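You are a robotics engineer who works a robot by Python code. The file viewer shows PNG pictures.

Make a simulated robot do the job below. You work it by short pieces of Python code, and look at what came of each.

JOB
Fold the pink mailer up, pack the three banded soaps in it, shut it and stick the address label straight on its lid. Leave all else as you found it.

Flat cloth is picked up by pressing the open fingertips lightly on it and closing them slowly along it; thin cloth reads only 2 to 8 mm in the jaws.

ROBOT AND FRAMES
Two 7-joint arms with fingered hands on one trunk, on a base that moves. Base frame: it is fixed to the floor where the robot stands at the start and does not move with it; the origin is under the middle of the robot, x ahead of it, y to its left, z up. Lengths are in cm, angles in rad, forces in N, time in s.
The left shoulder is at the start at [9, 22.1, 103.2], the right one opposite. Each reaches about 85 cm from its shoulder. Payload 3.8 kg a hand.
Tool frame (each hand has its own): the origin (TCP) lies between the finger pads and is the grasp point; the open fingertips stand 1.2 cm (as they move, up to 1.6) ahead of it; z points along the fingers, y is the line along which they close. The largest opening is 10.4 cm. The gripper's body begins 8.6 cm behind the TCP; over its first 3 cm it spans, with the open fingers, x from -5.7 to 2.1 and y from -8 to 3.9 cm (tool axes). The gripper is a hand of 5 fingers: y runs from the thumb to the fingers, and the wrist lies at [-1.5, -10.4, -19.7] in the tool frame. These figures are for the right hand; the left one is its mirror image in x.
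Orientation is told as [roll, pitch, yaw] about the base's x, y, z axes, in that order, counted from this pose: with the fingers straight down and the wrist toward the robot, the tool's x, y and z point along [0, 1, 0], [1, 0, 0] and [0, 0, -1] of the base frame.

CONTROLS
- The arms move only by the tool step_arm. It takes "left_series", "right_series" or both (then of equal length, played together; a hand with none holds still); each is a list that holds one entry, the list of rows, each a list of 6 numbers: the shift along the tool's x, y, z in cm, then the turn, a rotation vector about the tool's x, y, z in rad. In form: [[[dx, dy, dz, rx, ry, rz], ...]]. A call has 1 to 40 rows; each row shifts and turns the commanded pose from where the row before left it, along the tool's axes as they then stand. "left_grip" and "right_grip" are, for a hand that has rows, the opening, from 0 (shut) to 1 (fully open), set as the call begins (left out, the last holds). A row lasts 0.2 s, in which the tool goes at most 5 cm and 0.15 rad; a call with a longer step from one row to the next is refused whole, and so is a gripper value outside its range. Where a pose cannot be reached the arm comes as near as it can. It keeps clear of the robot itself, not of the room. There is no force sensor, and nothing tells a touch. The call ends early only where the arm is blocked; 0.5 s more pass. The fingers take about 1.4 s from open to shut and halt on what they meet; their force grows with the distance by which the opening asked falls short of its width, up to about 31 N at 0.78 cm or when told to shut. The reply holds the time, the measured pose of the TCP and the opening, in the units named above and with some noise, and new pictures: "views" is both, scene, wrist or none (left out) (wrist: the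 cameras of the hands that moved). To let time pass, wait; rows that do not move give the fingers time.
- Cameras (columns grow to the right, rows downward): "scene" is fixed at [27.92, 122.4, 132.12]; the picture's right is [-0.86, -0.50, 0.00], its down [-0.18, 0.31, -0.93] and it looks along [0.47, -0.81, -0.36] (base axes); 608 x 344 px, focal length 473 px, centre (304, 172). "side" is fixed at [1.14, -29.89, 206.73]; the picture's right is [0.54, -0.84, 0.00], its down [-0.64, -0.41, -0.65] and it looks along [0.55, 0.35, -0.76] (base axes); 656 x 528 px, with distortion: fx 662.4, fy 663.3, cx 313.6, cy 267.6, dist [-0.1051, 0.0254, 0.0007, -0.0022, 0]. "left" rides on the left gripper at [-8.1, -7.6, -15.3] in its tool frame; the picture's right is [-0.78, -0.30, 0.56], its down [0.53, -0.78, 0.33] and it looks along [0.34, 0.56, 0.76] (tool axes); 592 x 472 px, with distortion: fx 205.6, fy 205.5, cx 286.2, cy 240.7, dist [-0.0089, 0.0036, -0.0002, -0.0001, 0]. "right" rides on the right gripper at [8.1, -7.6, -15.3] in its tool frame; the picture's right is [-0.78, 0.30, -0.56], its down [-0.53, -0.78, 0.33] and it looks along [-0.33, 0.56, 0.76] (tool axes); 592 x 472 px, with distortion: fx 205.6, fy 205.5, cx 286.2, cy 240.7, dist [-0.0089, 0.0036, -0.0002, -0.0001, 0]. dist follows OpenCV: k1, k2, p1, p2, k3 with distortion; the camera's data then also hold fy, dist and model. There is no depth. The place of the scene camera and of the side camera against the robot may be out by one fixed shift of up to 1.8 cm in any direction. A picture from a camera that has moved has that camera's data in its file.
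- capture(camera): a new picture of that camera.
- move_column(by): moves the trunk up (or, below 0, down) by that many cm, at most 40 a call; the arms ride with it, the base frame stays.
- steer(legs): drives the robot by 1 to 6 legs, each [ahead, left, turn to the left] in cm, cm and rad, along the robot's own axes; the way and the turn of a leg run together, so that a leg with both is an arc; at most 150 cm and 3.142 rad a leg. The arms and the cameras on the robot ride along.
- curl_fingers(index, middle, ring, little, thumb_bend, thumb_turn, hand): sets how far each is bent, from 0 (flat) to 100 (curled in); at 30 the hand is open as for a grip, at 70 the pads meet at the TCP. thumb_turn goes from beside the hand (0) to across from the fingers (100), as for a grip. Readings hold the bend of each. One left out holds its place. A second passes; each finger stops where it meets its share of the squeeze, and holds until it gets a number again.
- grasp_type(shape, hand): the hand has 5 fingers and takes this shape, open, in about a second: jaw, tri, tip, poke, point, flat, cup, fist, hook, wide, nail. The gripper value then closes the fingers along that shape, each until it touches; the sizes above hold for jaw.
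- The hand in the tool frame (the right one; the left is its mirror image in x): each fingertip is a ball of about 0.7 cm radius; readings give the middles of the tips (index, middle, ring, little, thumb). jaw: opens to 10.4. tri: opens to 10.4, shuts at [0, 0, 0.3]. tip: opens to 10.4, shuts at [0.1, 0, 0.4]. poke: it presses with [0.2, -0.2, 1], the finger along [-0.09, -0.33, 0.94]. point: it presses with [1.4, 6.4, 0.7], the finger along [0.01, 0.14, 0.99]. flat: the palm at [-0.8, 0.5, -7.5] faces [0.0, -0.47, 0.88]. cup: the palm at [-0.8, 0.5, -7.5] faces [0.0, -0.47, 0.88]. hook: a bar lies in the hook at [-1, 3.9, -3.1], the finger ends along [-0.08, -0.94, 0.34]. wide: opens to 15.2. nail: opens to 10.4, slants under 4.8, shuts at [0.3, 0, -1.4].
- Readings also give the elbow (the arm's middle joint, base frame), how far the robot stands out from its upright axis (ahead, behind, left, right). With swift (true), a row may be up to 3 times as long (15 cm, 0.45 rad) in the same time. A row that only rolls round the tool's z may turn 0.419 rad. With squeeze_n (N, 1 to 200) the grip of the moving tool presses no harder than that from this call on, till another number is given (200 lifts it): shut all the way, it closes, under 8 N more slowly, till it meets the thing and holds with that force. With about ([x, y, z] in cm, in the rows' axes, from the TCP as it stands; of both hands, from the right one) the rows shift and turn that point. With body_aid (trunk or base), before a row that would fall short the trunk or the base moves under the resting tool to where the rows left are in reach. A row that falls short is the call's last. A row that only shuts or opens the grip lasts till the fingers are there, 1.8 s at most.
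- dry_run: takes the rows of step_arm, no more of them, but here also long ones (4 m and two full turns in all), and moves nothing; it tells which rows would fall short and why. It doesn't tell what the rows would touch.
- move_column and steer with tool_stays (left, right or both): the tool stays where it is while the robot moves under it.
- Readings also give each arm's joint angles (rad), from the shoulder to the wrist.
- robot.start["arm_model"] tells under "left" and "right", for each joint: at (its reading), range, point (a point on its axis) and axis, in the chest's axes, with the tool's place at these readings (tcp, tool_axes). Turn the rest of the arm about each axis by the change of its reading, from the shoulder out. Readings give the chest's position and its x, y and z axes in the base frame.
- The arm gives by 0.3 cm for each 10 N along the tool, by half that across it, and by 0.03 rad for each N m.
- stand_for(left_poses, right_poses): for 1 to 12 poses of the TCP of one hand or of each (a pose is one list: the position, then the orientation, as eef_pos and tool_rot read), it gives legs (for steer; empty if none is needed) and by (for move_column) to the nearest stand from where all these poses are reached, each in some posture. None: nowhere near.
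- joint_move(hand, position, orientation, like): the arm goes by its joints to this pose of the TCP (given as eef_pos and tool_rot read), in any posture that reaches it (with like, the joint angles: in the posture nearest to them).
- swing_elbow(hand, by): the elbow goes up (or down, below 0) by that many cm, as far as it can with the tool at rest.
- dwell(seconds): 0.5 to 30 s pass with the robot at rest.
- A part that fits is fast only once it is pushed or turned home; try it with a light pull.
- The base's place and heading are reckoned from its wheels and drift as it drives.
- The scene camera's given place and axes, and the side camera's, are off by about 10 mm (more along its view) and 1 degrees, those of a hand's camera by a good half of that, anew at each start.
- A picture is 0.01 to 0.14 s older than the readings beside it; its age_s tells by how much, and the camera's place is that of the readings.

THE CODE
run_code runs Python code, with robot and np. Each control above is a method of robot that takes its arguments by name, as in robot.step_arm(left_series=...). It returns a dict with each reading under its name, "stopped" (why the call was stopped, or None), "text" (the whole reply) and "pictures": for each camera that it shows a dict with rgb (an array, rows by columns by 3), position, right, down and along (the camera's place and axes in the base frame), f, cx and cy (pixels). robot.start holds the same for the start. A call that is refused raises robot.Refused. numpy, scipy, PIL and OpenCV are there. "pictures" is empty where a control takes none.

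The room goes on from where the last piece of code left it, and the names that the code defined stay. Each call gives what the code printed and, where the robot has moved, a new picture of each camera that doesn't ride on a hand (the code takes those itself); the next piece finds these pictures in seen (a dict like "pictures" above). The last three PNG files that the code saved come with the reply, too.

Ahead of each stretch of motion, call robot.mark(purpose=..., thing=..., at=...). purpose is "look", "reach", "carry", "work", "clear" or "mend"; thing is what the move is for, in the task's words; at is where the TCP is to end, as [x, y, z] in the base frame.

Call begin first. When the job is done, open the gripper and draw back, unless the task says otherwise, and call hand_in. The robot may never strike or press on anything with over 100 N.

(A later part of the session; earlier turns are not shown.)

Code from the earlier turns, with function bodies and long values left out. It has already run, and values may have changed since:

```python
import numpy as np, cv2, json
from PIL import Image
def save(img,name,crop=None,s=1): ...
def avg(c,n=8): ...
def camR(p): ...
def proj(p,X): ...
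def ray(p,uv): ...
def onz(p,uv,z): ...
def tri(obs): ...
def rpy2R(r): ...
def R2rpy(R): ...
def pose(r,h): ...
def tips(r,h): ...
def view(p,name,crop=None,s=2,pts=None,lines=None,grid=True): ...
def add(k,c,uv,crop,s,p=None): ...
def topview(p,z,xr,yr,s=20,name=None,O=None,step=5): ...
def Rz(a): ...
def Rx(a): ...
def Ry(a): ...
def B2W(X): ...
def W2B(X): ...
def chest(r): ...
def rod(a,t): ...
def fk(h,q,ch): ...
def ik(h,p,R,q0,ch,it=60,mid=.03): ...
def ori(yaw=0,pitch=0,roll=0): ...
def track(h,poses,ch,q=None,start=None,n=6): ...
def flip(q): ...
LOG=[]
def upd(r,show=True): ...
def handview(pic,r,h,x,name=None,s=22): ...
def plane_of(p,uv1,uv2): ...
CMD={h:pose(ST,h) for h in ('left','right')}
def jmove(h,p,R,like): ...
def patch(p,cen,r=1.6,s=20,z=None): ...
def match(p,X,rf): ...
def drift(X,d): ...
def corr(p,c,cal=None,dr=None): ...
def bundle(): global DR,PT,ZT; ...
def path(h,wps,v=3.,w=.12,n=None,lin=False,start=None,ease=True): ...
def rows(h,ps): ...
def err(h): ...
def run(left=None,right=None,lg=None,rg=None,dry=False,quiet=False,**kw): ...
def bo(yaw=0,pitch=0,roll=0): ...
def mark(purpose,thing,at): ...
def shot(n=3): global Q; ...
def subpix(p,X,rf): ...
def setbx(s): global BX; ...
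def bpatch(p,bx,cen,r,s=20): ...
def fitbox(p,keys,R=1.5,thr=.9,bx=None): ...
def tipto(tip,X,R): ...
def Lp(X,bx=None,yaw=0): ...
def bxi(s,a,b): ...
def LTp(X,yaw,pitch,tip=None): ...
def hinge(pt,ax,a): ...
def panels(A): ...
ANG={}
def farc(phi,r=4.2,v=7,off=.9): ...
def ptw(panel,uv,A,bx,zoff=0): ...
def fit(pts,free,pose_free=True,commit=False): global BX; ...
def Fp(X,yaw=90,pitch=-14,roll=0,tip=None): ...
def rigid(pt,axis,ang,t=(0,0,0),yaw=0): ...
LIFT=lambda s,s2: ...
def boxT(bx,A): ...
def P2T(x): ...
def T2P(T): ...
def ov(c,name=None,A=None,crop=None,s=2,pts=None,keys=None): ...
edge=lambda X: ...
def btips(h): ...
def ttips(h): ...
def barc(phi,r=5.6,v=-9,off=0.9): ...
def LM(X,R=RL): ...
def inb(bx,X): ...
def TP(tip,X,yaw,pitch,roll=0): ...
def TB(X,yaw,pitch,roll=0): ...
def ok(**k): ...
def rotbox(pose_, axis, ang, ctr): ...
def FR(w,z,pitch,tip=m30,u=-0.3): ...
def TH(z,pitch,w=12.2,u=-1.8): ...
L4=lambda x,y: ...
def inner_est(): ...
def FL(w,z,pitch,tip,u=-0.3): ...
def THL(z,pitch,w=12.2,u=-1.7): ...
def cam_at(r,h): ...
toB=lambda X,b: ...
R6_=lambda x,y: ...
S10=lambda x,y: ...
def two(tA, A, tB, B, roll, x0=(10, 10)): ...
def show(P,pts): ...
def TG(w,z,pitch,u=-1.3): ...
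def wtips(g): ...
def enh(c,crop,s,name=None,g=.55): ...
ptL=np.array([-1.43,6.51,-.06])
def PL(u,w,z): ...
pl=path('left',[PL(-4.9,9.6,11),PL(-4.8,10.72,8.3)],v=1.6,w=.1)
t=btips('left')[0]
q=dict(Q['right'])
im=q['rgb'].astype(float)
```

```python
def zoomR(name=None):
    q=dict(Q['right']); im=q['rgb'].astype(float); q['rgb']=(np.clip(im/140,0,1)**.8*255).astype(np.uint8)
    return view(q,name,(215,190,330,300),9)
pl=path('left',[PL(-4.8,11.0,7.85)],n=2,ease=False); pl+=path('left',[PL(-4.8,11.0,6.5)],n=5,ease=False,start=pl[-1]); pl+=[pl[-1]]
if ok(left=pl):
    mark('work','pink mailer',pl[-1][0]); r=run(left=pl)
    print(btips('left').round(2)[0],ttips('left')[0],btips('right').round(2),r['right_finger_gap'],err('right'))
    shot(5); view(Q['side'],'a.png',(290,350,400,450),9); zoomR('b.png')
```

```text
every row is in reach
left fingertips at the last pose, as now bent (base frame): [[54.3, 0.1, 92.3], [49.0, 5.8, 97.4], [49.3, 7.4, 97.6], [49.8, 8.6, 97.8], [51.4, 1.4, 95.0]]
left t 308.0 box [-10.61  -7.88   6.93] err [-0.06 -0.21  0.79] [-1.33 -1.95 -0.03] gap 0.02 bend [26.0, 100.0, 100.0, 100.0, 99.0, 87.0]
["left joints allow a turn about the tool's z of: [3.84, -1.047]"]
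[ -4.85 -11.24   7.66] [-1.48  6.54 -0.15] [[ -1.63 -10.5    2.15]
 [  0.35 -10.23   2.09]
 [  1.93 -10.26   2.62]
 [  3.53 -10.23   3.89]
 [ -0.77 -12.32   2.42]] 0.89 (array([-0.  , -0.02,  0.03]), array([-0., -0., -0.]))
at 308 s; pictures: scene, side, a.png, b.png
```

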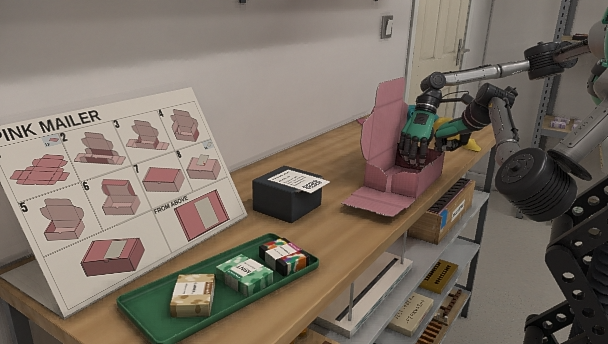

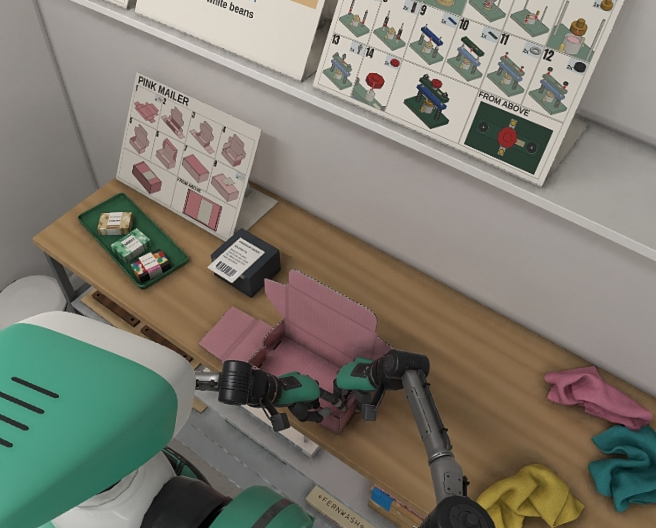

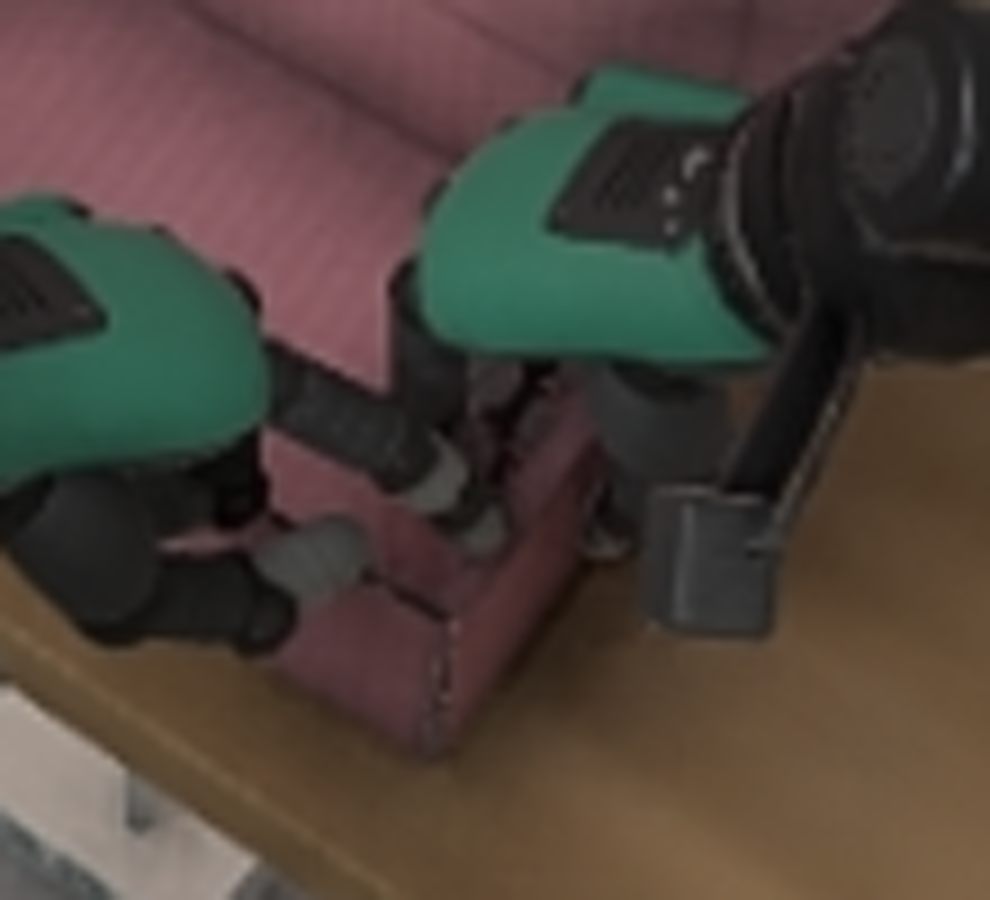

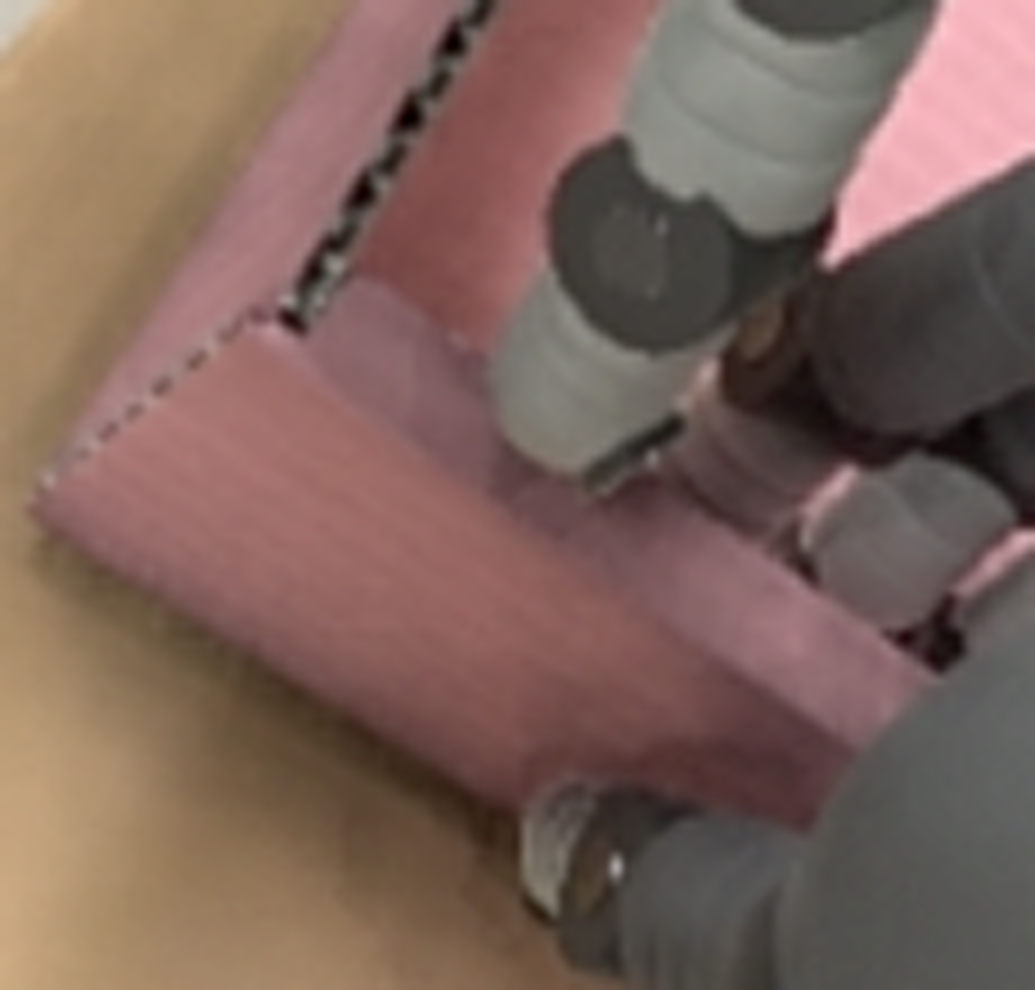

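```python
pl=path('left',[PL(-4.8,10.62,6.2)],n=3,ease=False); pl+=[pl[-1]]*3
pr=[CMD['right']]*len(pl)
if ok(left=pl):
    mark('work','pink mailer',pl[-1][0]); r=run(left=pl,right=pr,squeeze_n=12)
    print(btips('left').round(2)[0],ttips('left')[0],btips('right').round(2),r['right_finger_gap'],err('right'))
    shot(5); view(Q['side'],'a.png',(290,350,400,450),9); zoomR('b.png'); view(Q['scene'],'c.png',(330,110,460,230),8)
```

```text
every row is in reach
left fingertips at the last pose, as now bent (base frame): [[54.6, 0.3, 92.1], [49.0, 6.2, 97.1], [49.3, 7.8, 97.3], [49.8, 9.0, 97.5], [51.4, 1.8, 94.8]]
left t 310.3 box [-10.43  -7.47   6.95] err [ 0.12 -0.19  1.11] [-1.63 -2.57 -0.21] gap 0.02 bend [28.0, 100.0, 100.0, 100.0, 99.0, 87.0]
right t 310.3 box [ -0.89 -11.46   2.68] err [-0.21  0.06  0.13] [-0.1  -0.11  0.21] gap 0.84 bend [67.0, 66.0, 67.0, 69.0, 69.0, 100.0]
["left joints allow a turn about the tool's z of: [3.84, -1.047]", "right joints allow a turn about the tool's z of: [1.92, -2.094]"]
[ -4.84 -10.79   7.61] [-1.44  6.37 -0.02] [[ -1.35 -10.18   2.26]
 [  0.12 -10.19   2.18]
 [  1.71 -10.05   2.73]
 [  3.27 -10.06   3.99]
 [ -0.81 -12.15   2.44]] 0.84 (array([-0.21,  0.06,  0.13]), array([-0., -0.,  0.]))
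at 310 s; pictures: scene, side, a.png, b.png, c.png
```

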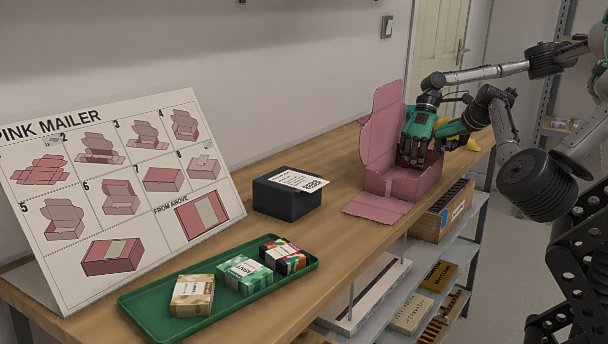

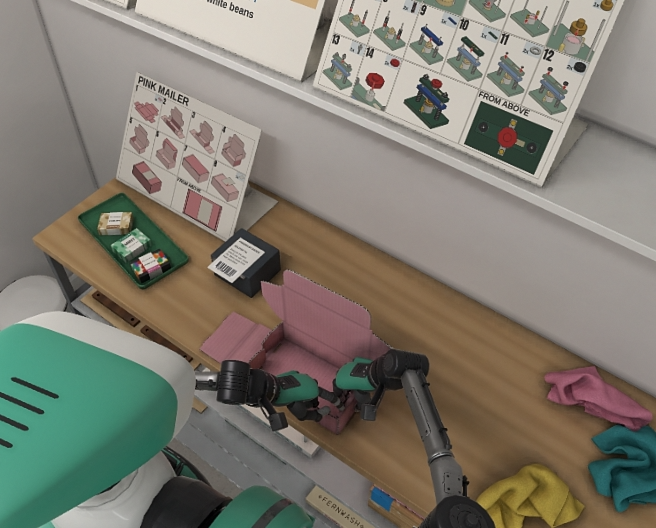

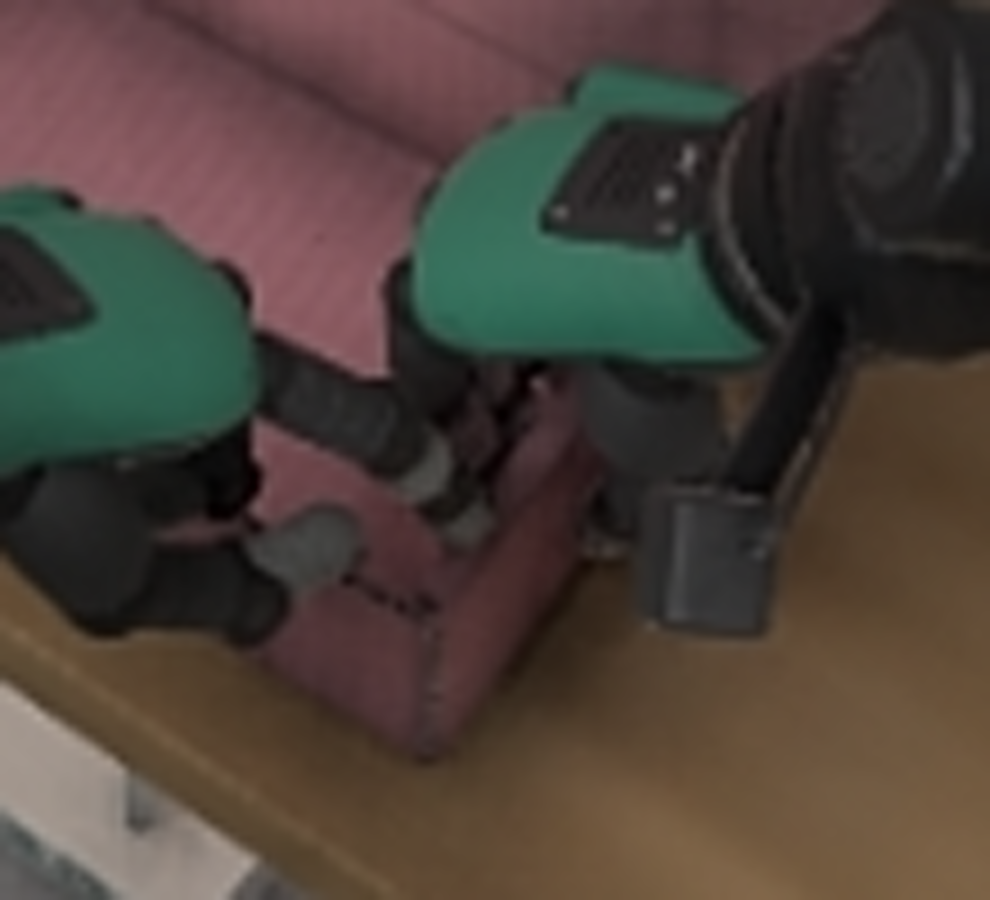

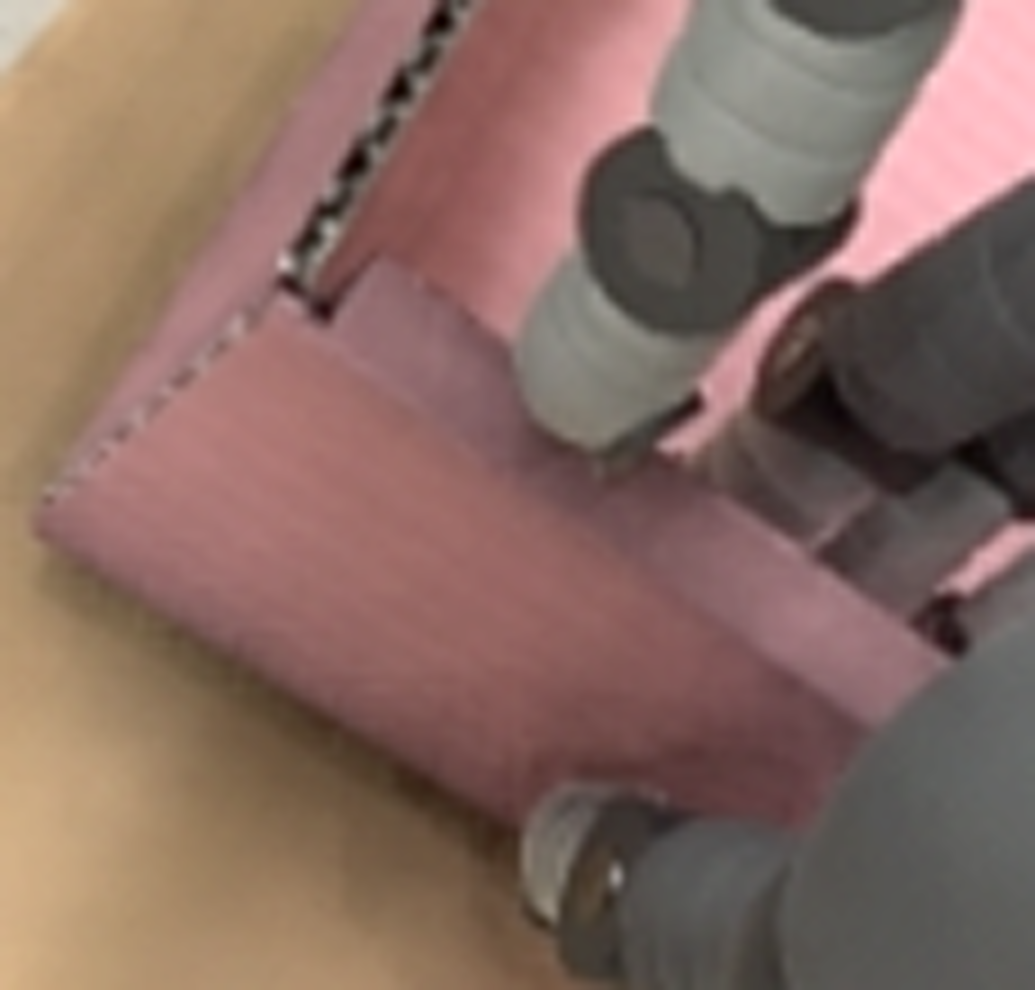

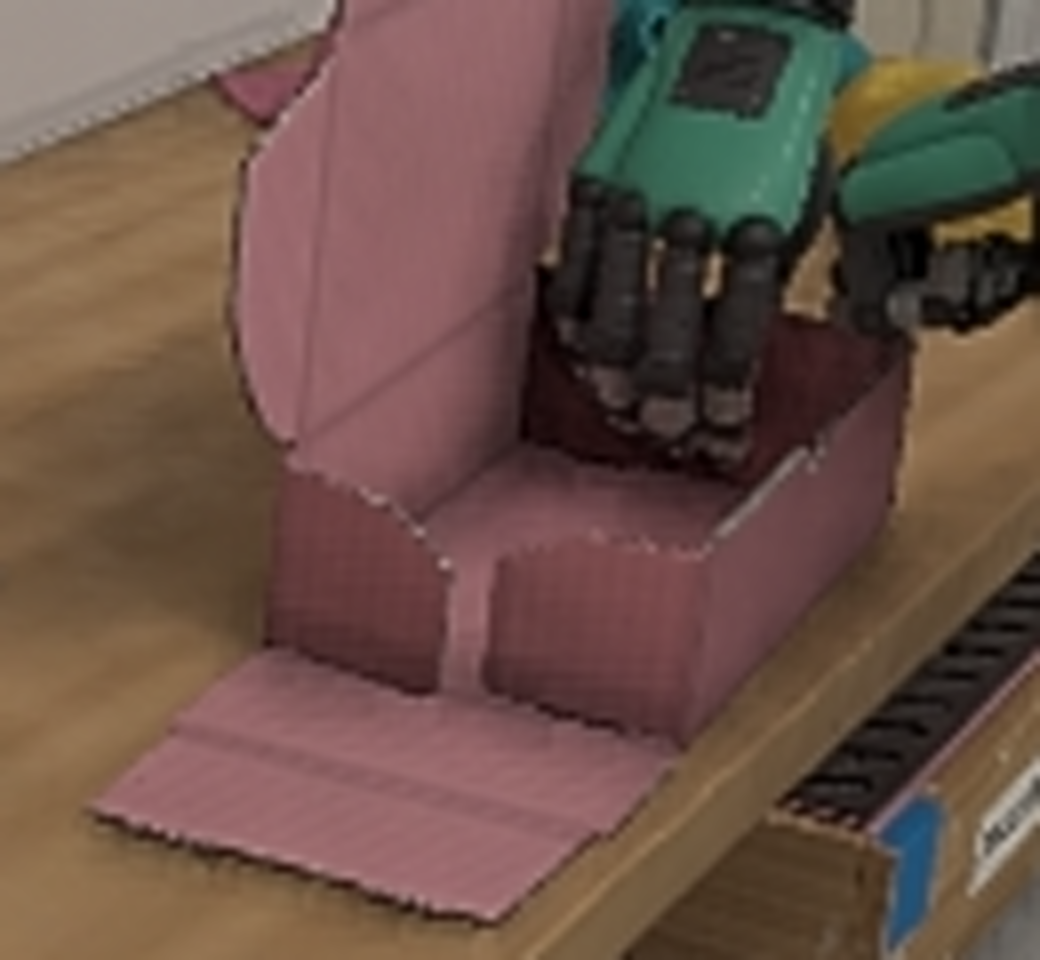

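```python
pl=path('left',[PL(-4.9,10.3,9.2)],n=4,ease=False)
if ok(left=pl):
    mark('clear','pink mailer',pl[-1][0]); r=run(left=pl,squeeze_n=200)
    pc=W2B(CMD['right'][0]); t=btips('right'); print(t.round(2)); c=(t[4][1]+t[:2,1].mean())/2
    P=(CMD['right'][0]+[0,(c-pc[1])*.7,0],CMD['right'][1])
    pr=path('right',[P],n=2,ease=False); pr+=[pr[-1]]*4
    r=run(right=pr,rg=.2,squeeze_n=200)
    print(btips('right').round(2),r['right_finger_gap'],err('right'))
    shot(5); view(Q['side'],'a.png',(290,350,400,450),9); zoomR('b.png'); view(Q['scene'],'c.png',(330,110,460,230),8)
```

```text
every row is in reach
left fingertips at the last pose, as now bent (base frame): [[54.3, 0.8, 95.0], [49.0, 6.6, 100.1], [49.2, 8.1, 100.3], [49.7, 9.3, 100.5], [51.3, 2.1, 97.8]]
left t 311.6 box [-10.74  -7.09   8.76] err [-0.08 -0.12 -0.08] [ 0.04 -0.14 -0.02] gap 9.6 bend [29.0, 100.0, 100.0, 100.0, 99.0, 87.0]
["left joints allow a turn about the tool's z of: [3.84, -0.873]"]
[[ -1.09 -10.01   2.23]
 [  0.38 -10.01   2.15]
 [  1.97  -9.88   2.7 ]
 [  3.53  -9.89   3.96]
 [ -0.55 -11.97   2.41]]
right t 314.0 box [ -0.73 -11.02   2.51] err [-0.03  0.13 -0.04] [ 0.01 -0.11 -0.07] gap 2.11 bend [64.0, 63.0, 60.0, 62.0, 65.0, 100.0]
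["right joints allow a turn about the tool's z of: [1.571, -2.269]"]
[[ -1.44  -9.4    2.04]
 [  0.3   -9.33   2.18]
 [  1.92  -8.86   2.31]
 [  3.4   -8.76   3.69]
 [ -0.92 -11.57   2.58]] 2.11 (array([-0.03,  0.13, -0.04]), array([ 0., -0., -0.]))
at 314 s; pictures: scene, side, a.png, b.png, c.png
```

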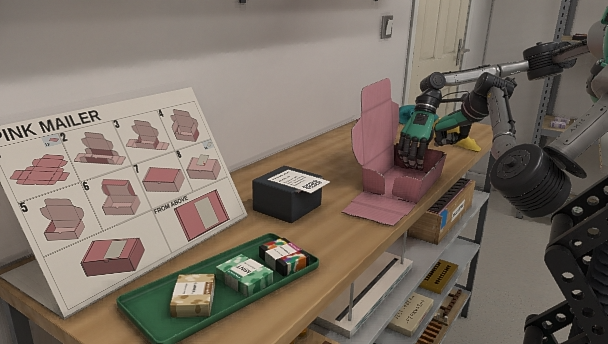

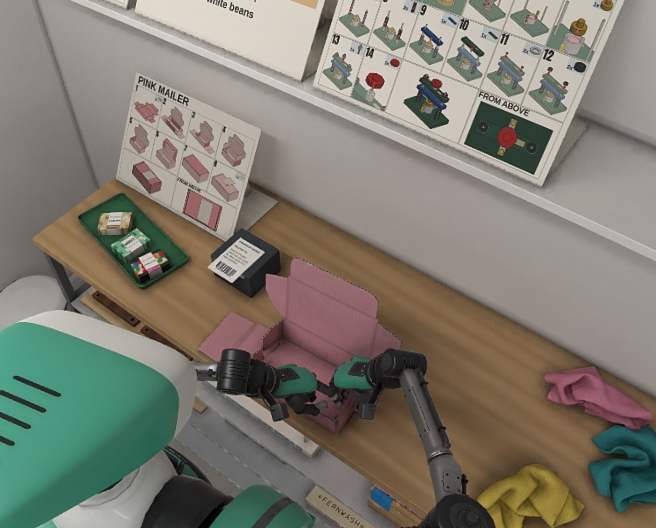

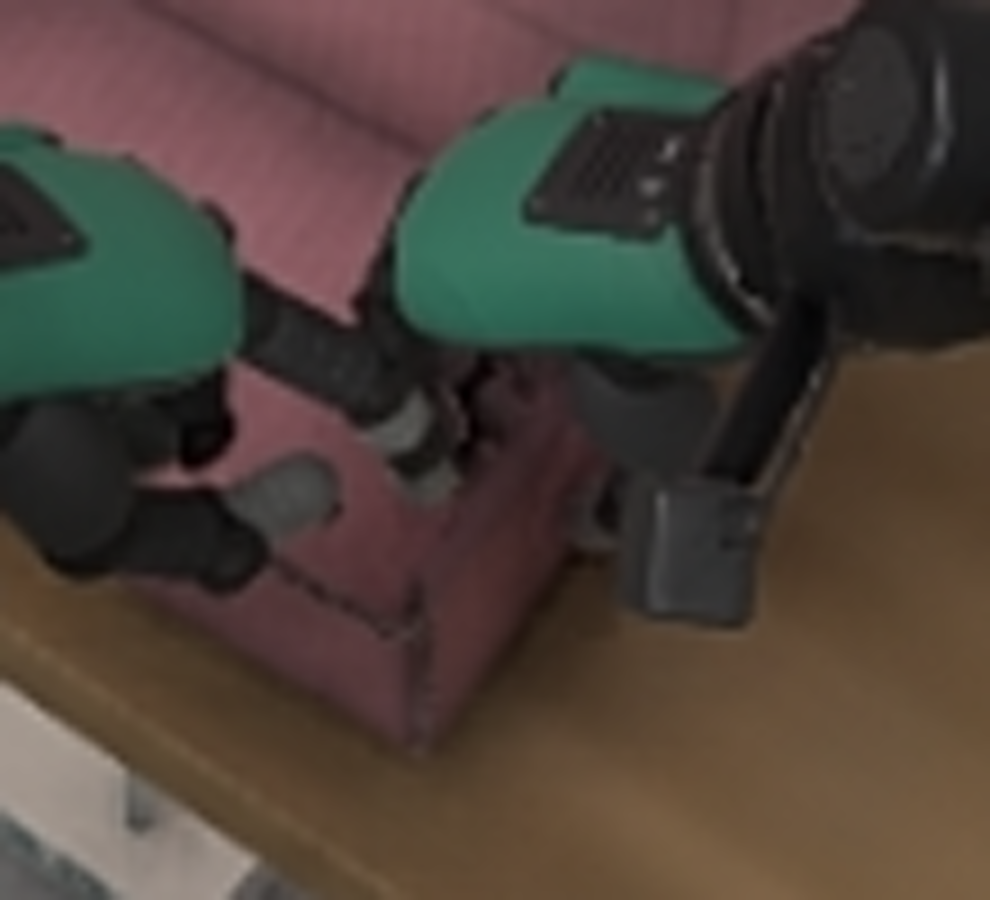

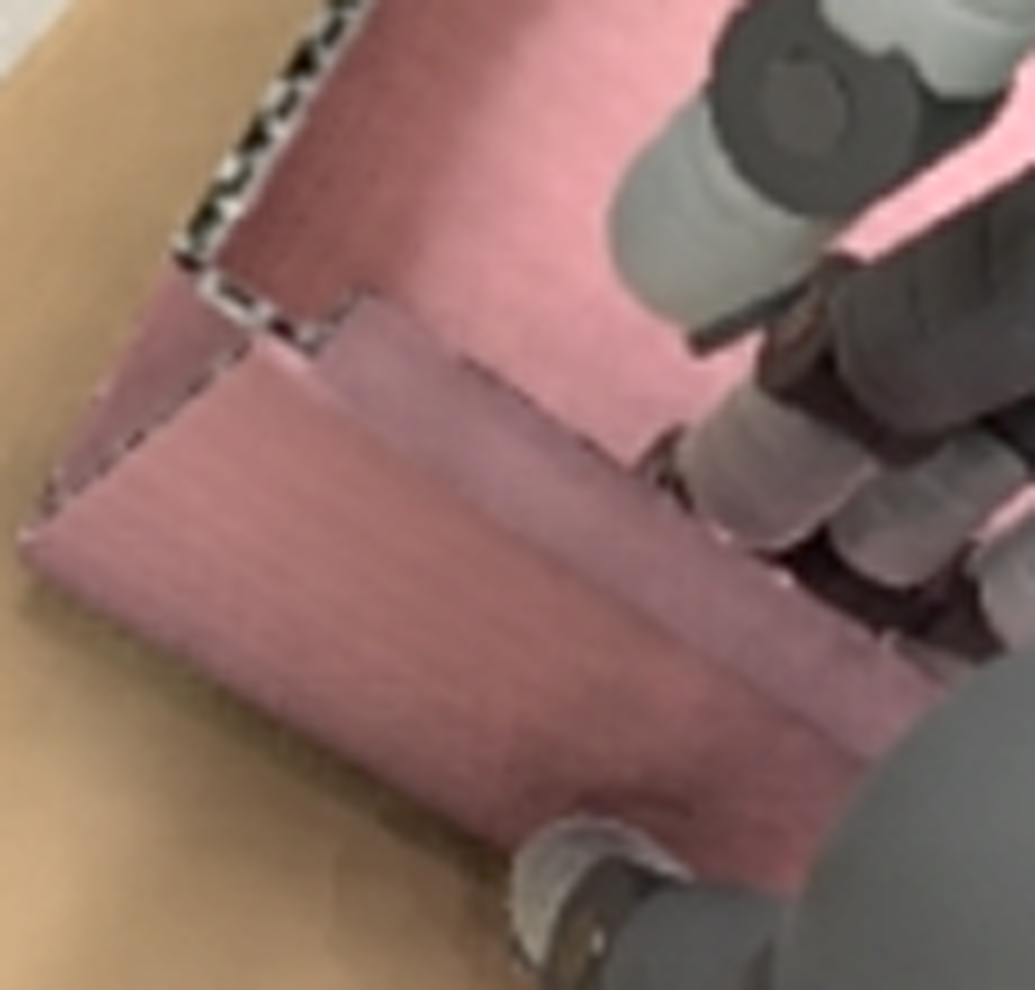

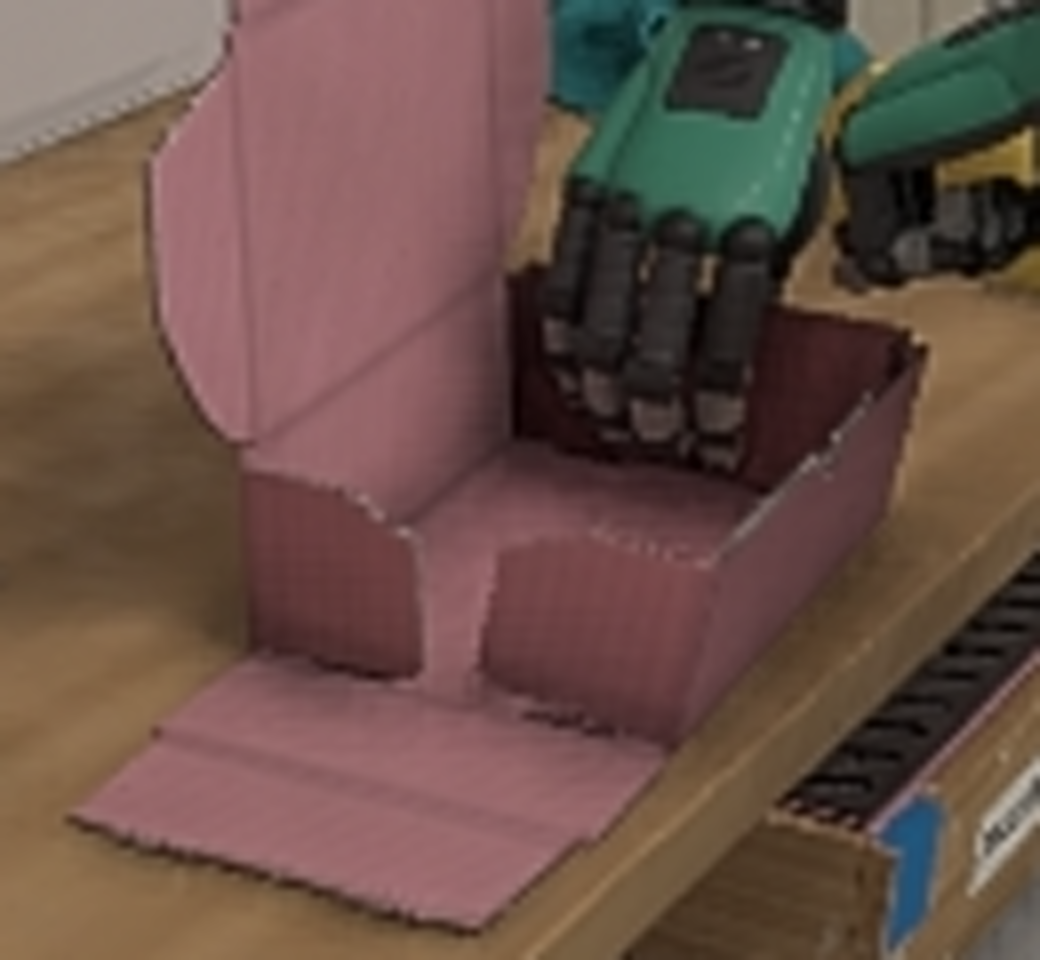

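```python
shot(12)
enh('scene',(385,135,450,185),16,'a.png',g=.5)
ov('right','b.png',keys=[]); ov('left','c.png',keys=[])
```

```text
at 314 s; pictures: a.png, b.png, c.png
```

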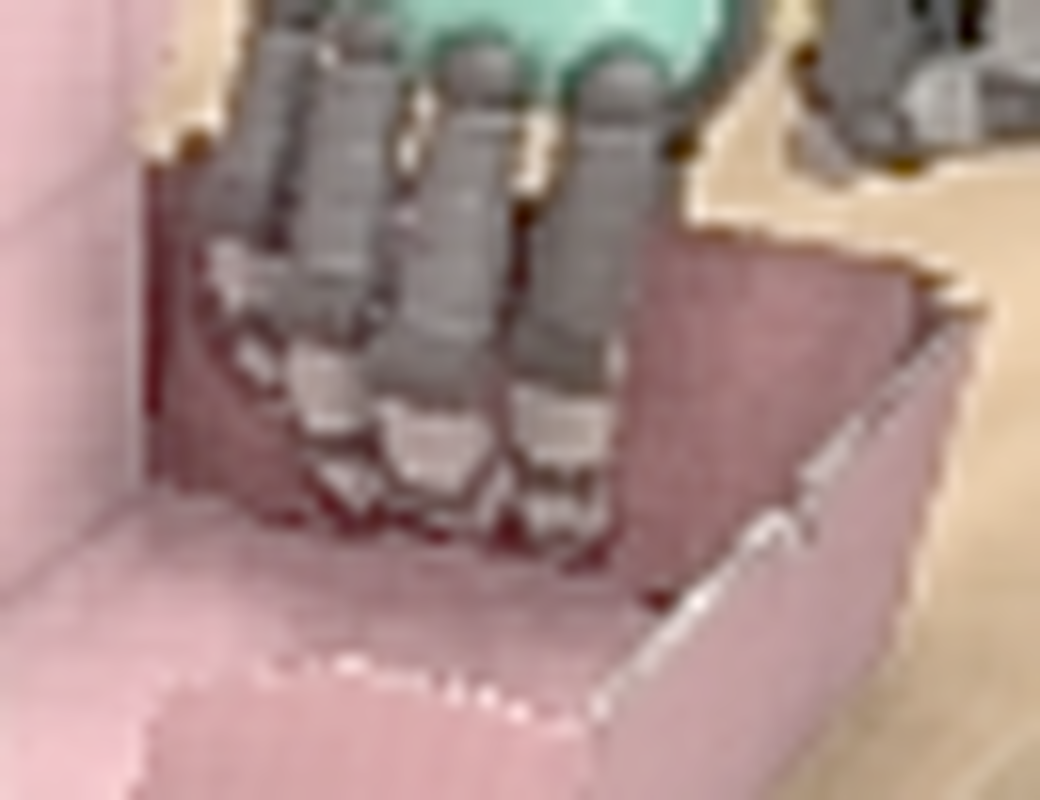

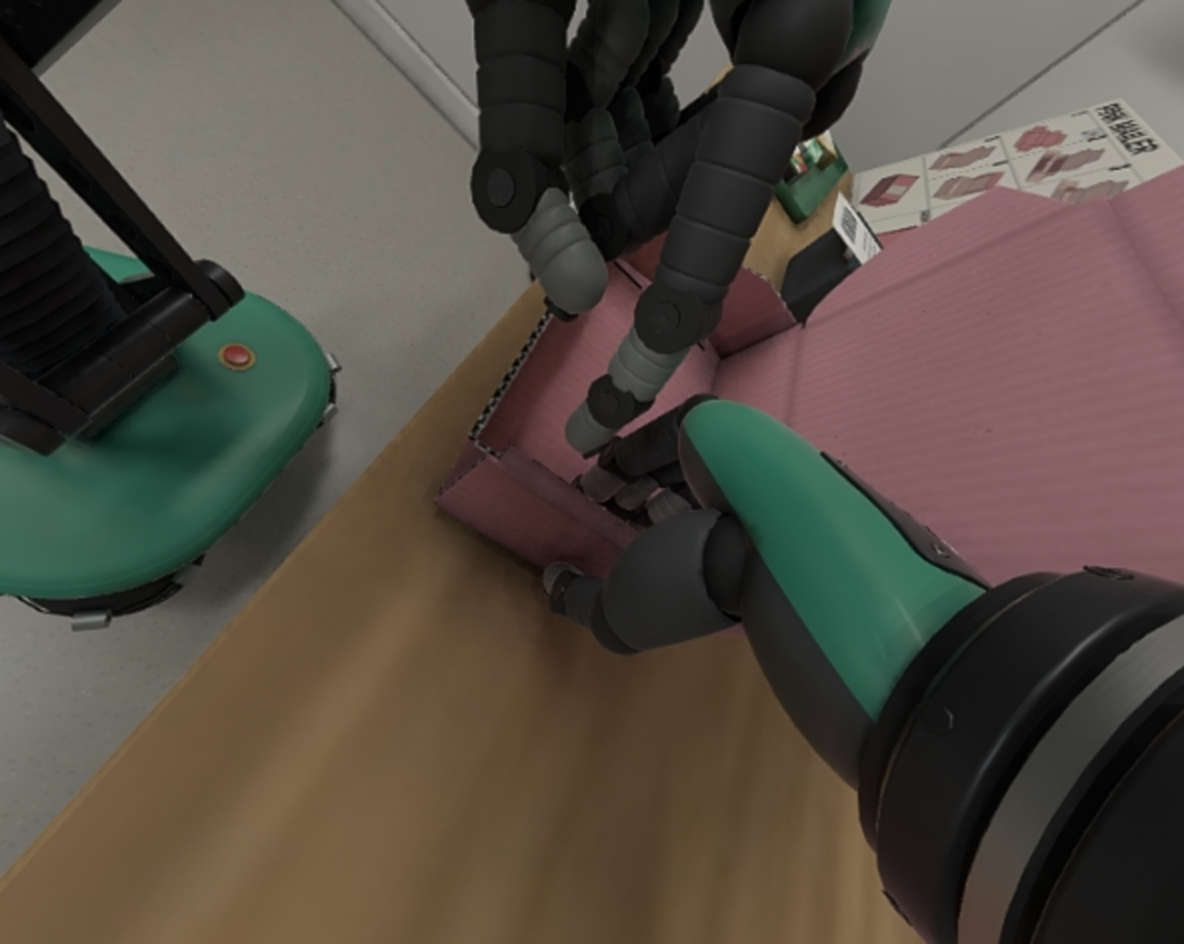

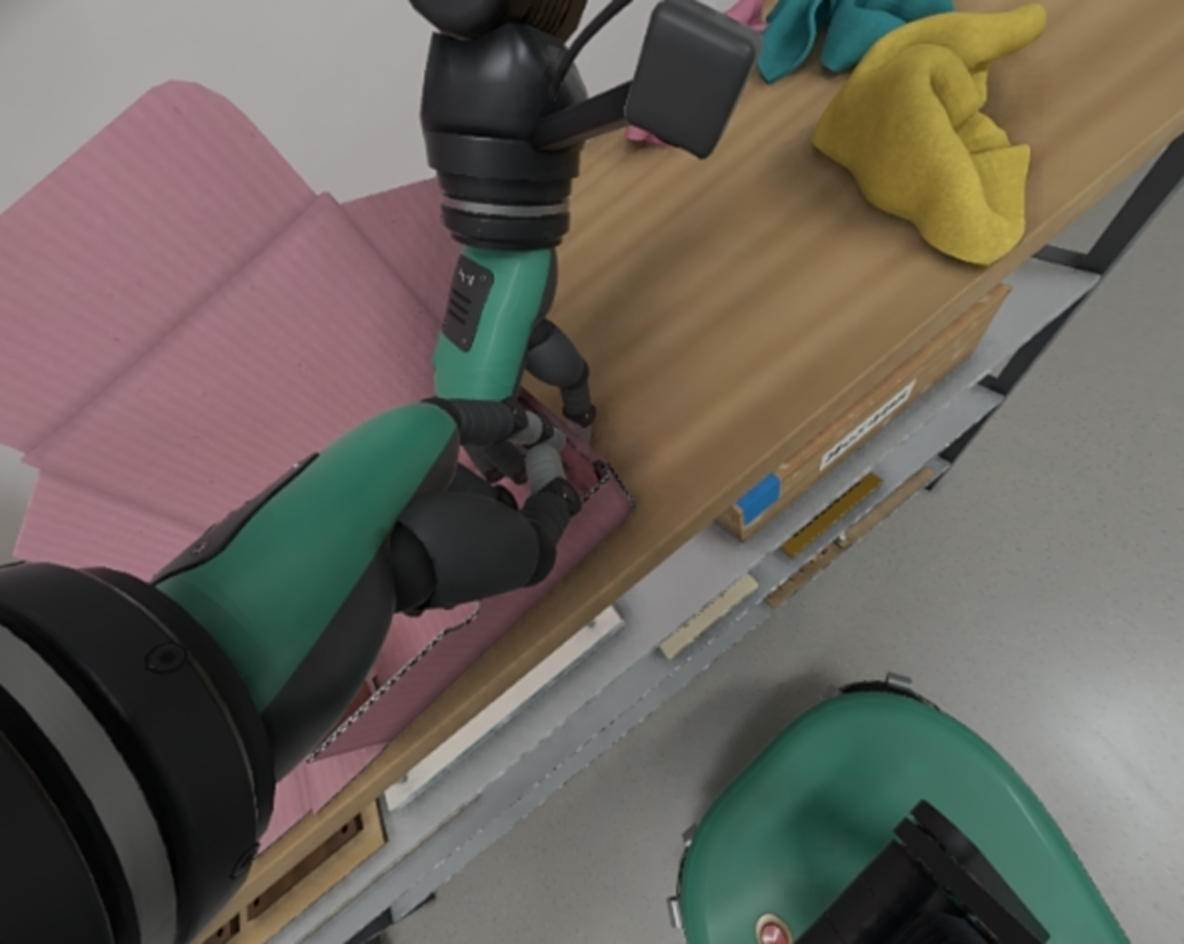

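```python
old=enh('scene',(385,135,450,185),10,g=.5)
mark('clear','pink mailer',CMD['right'][0]); r=run(right=[CMD['right']]*4,rg=.22)
print(btips('right').round(2),ttips('right'),r['right_finger_gap'],err('right'))
shot(12); Image.fromarray(np.concatenate([old,enh('scene',(385,135,450,185),10,g=.5)],1)).save('a.png'); zoomR('b.png'); view(Q['left'],'c.png',(220,170,330,270),9)
```

```text
right t 316.1 box [ -0.69 -10.99   2.55] err [0.02 0.16 0.  ] [ 0.02 -0.    0.15] gap 3.39 bend [57.0, 57.0, 57.0, 58.0, 57.0, 100.0]
["right joints allow a turn about the tool's z of: [1.571, -2.269]"]
[[ -1.39  -8.63   1.95]
 [  0.32  -8.57   1.92]
 [  1.92  -8.44   2.38]
 [  3.47  -8.13   3.52]
 [ -0.45 -13.39   2.45]] [[ 0.59  2.43  0.39]
 [-1.12  2.41  0.42]
 [-2.72  2.42 -0.04]
 [-4.29  2.56 -1.2 ]
 [-0.12 -2.39  0.31]] 3.39 (array([0.02, 0.16, 0.  ]), array([ 0., -0.,  0.]))
at 316 s; pictures: scene, side, a.png, b.png, c.png
```

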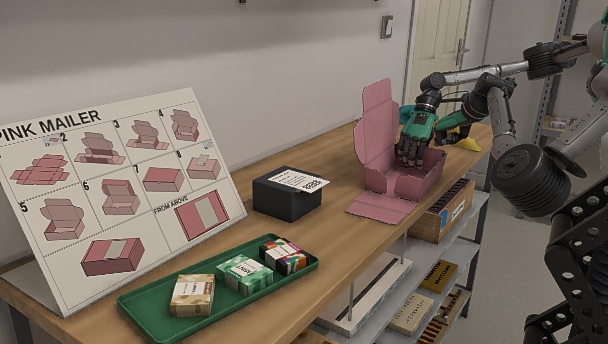

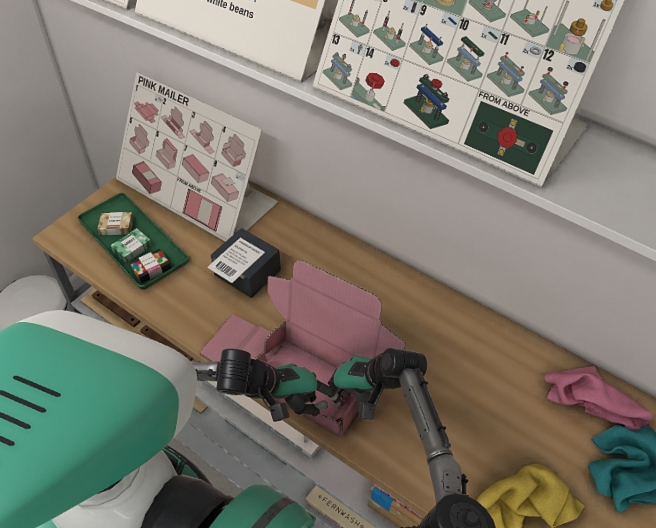

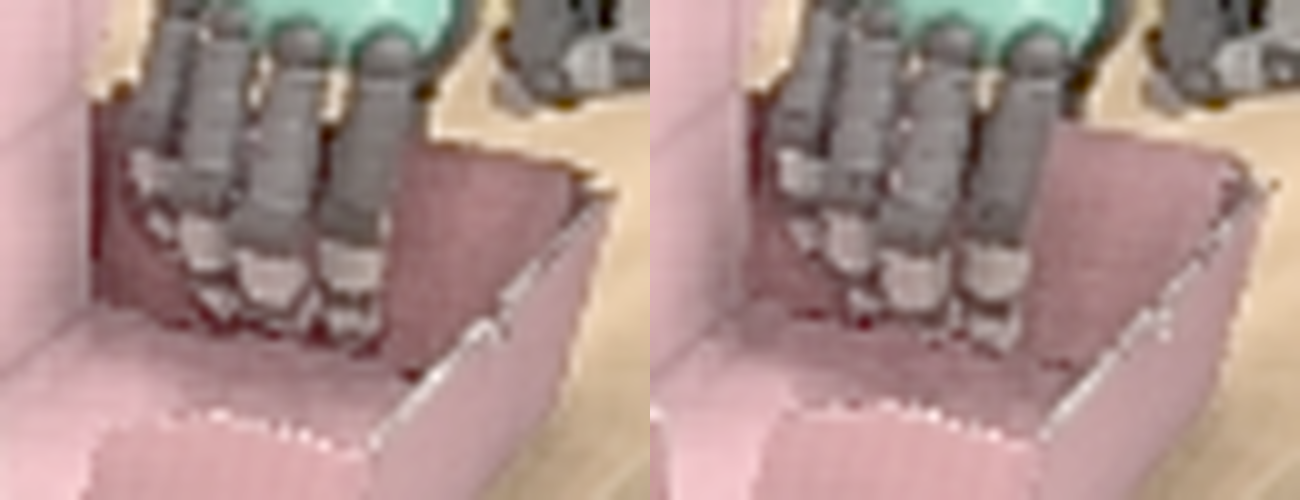

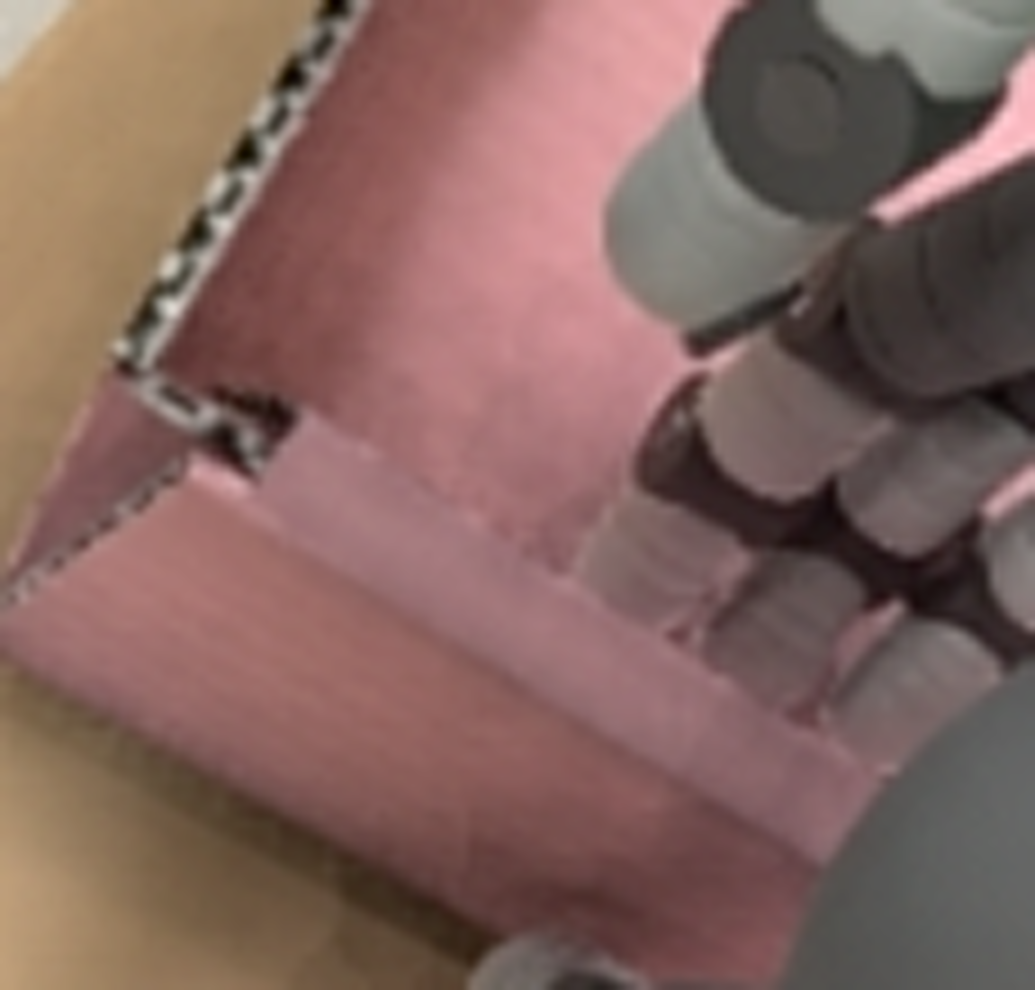

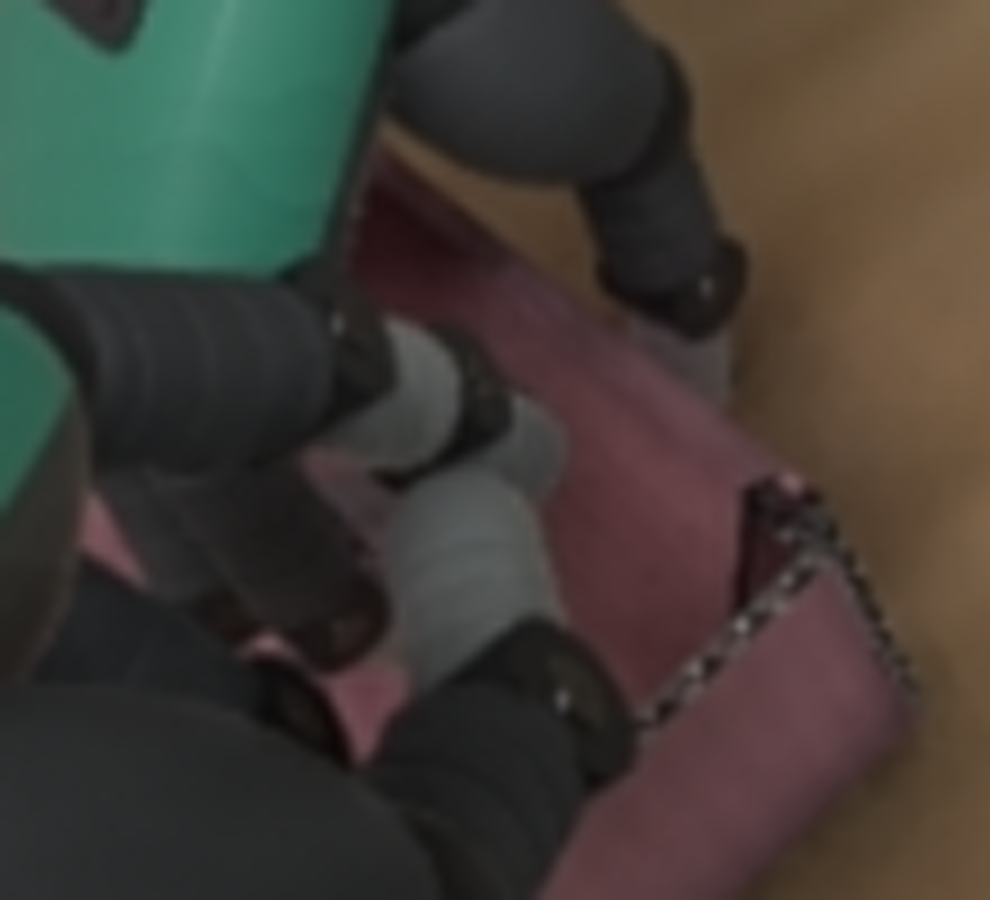

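```python
keys=set(); 
for r in LOG: keys|=set(r.keys())
print(keys)
print([l for r in LOG for l in r.get('text','').split('\n') if any(w in l.lower() for w in('click','sound','hear'))][:5])
KEEP={'open':Q}
pr=[CMD['right']]*7
mark('mend','pink mailer',pr[-1][0]); r=run(right=pr,rg=0,squeeze_n=200)
print(btips('right').round(2),r['right_finger_gap'])
shot(12); KEEP['pinch']=Q
enh('scene',(385,135,450,185),16,'a.png',g=.5); zoomR('b.png'); view(Q['left'],'c.png',(220,170,330,270),9)
```

```text
{'stands out', 'right_finger_gap', 'left_finger_gap', 'right_eef_pos', "left joints allow a turn about the tool's z of", 'chest position', 'left_joint angles', 'left_elbow', 'stopped', 'trunk travel left (down, up)', 'right_fingertips', 'right_elbow', 'chest axes', 'time', "right joints allow a turn about the tool's z of", 'right_tool_rot', 'left_fingertips', 'left_bend', 'right_bend', 'left_shape', 'robot x, y, heading', 'right hand out of reach, approached as far as the arm can', 'text', 'left_tool_rot', 'left_eef_pos', 'right_shape', 'right_joint angles'}
[]
right t 318.1 box [ -0.67 -11.04   2.57] err [0.03 0.11 0.02] [ 0.02 -0.    0.15] gap 1.27 bend [67.0, 67.0, 66.0, 68.0, 66.0, 100.0]
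["right joints allow a turn about the tool's z of: [1.571, -2.269]"]
[[ -1.31  -9.94   2.13]
 [  0.34  -9.75   2.27]
 [  1.98  -9.55   2.6 ]
 [  3.53  -9.48   3.71]
 [ -0.8  -11.74   2.62]] 1.27
at 318 s; pictures: scene, side, a.png, b.png, c.png
```

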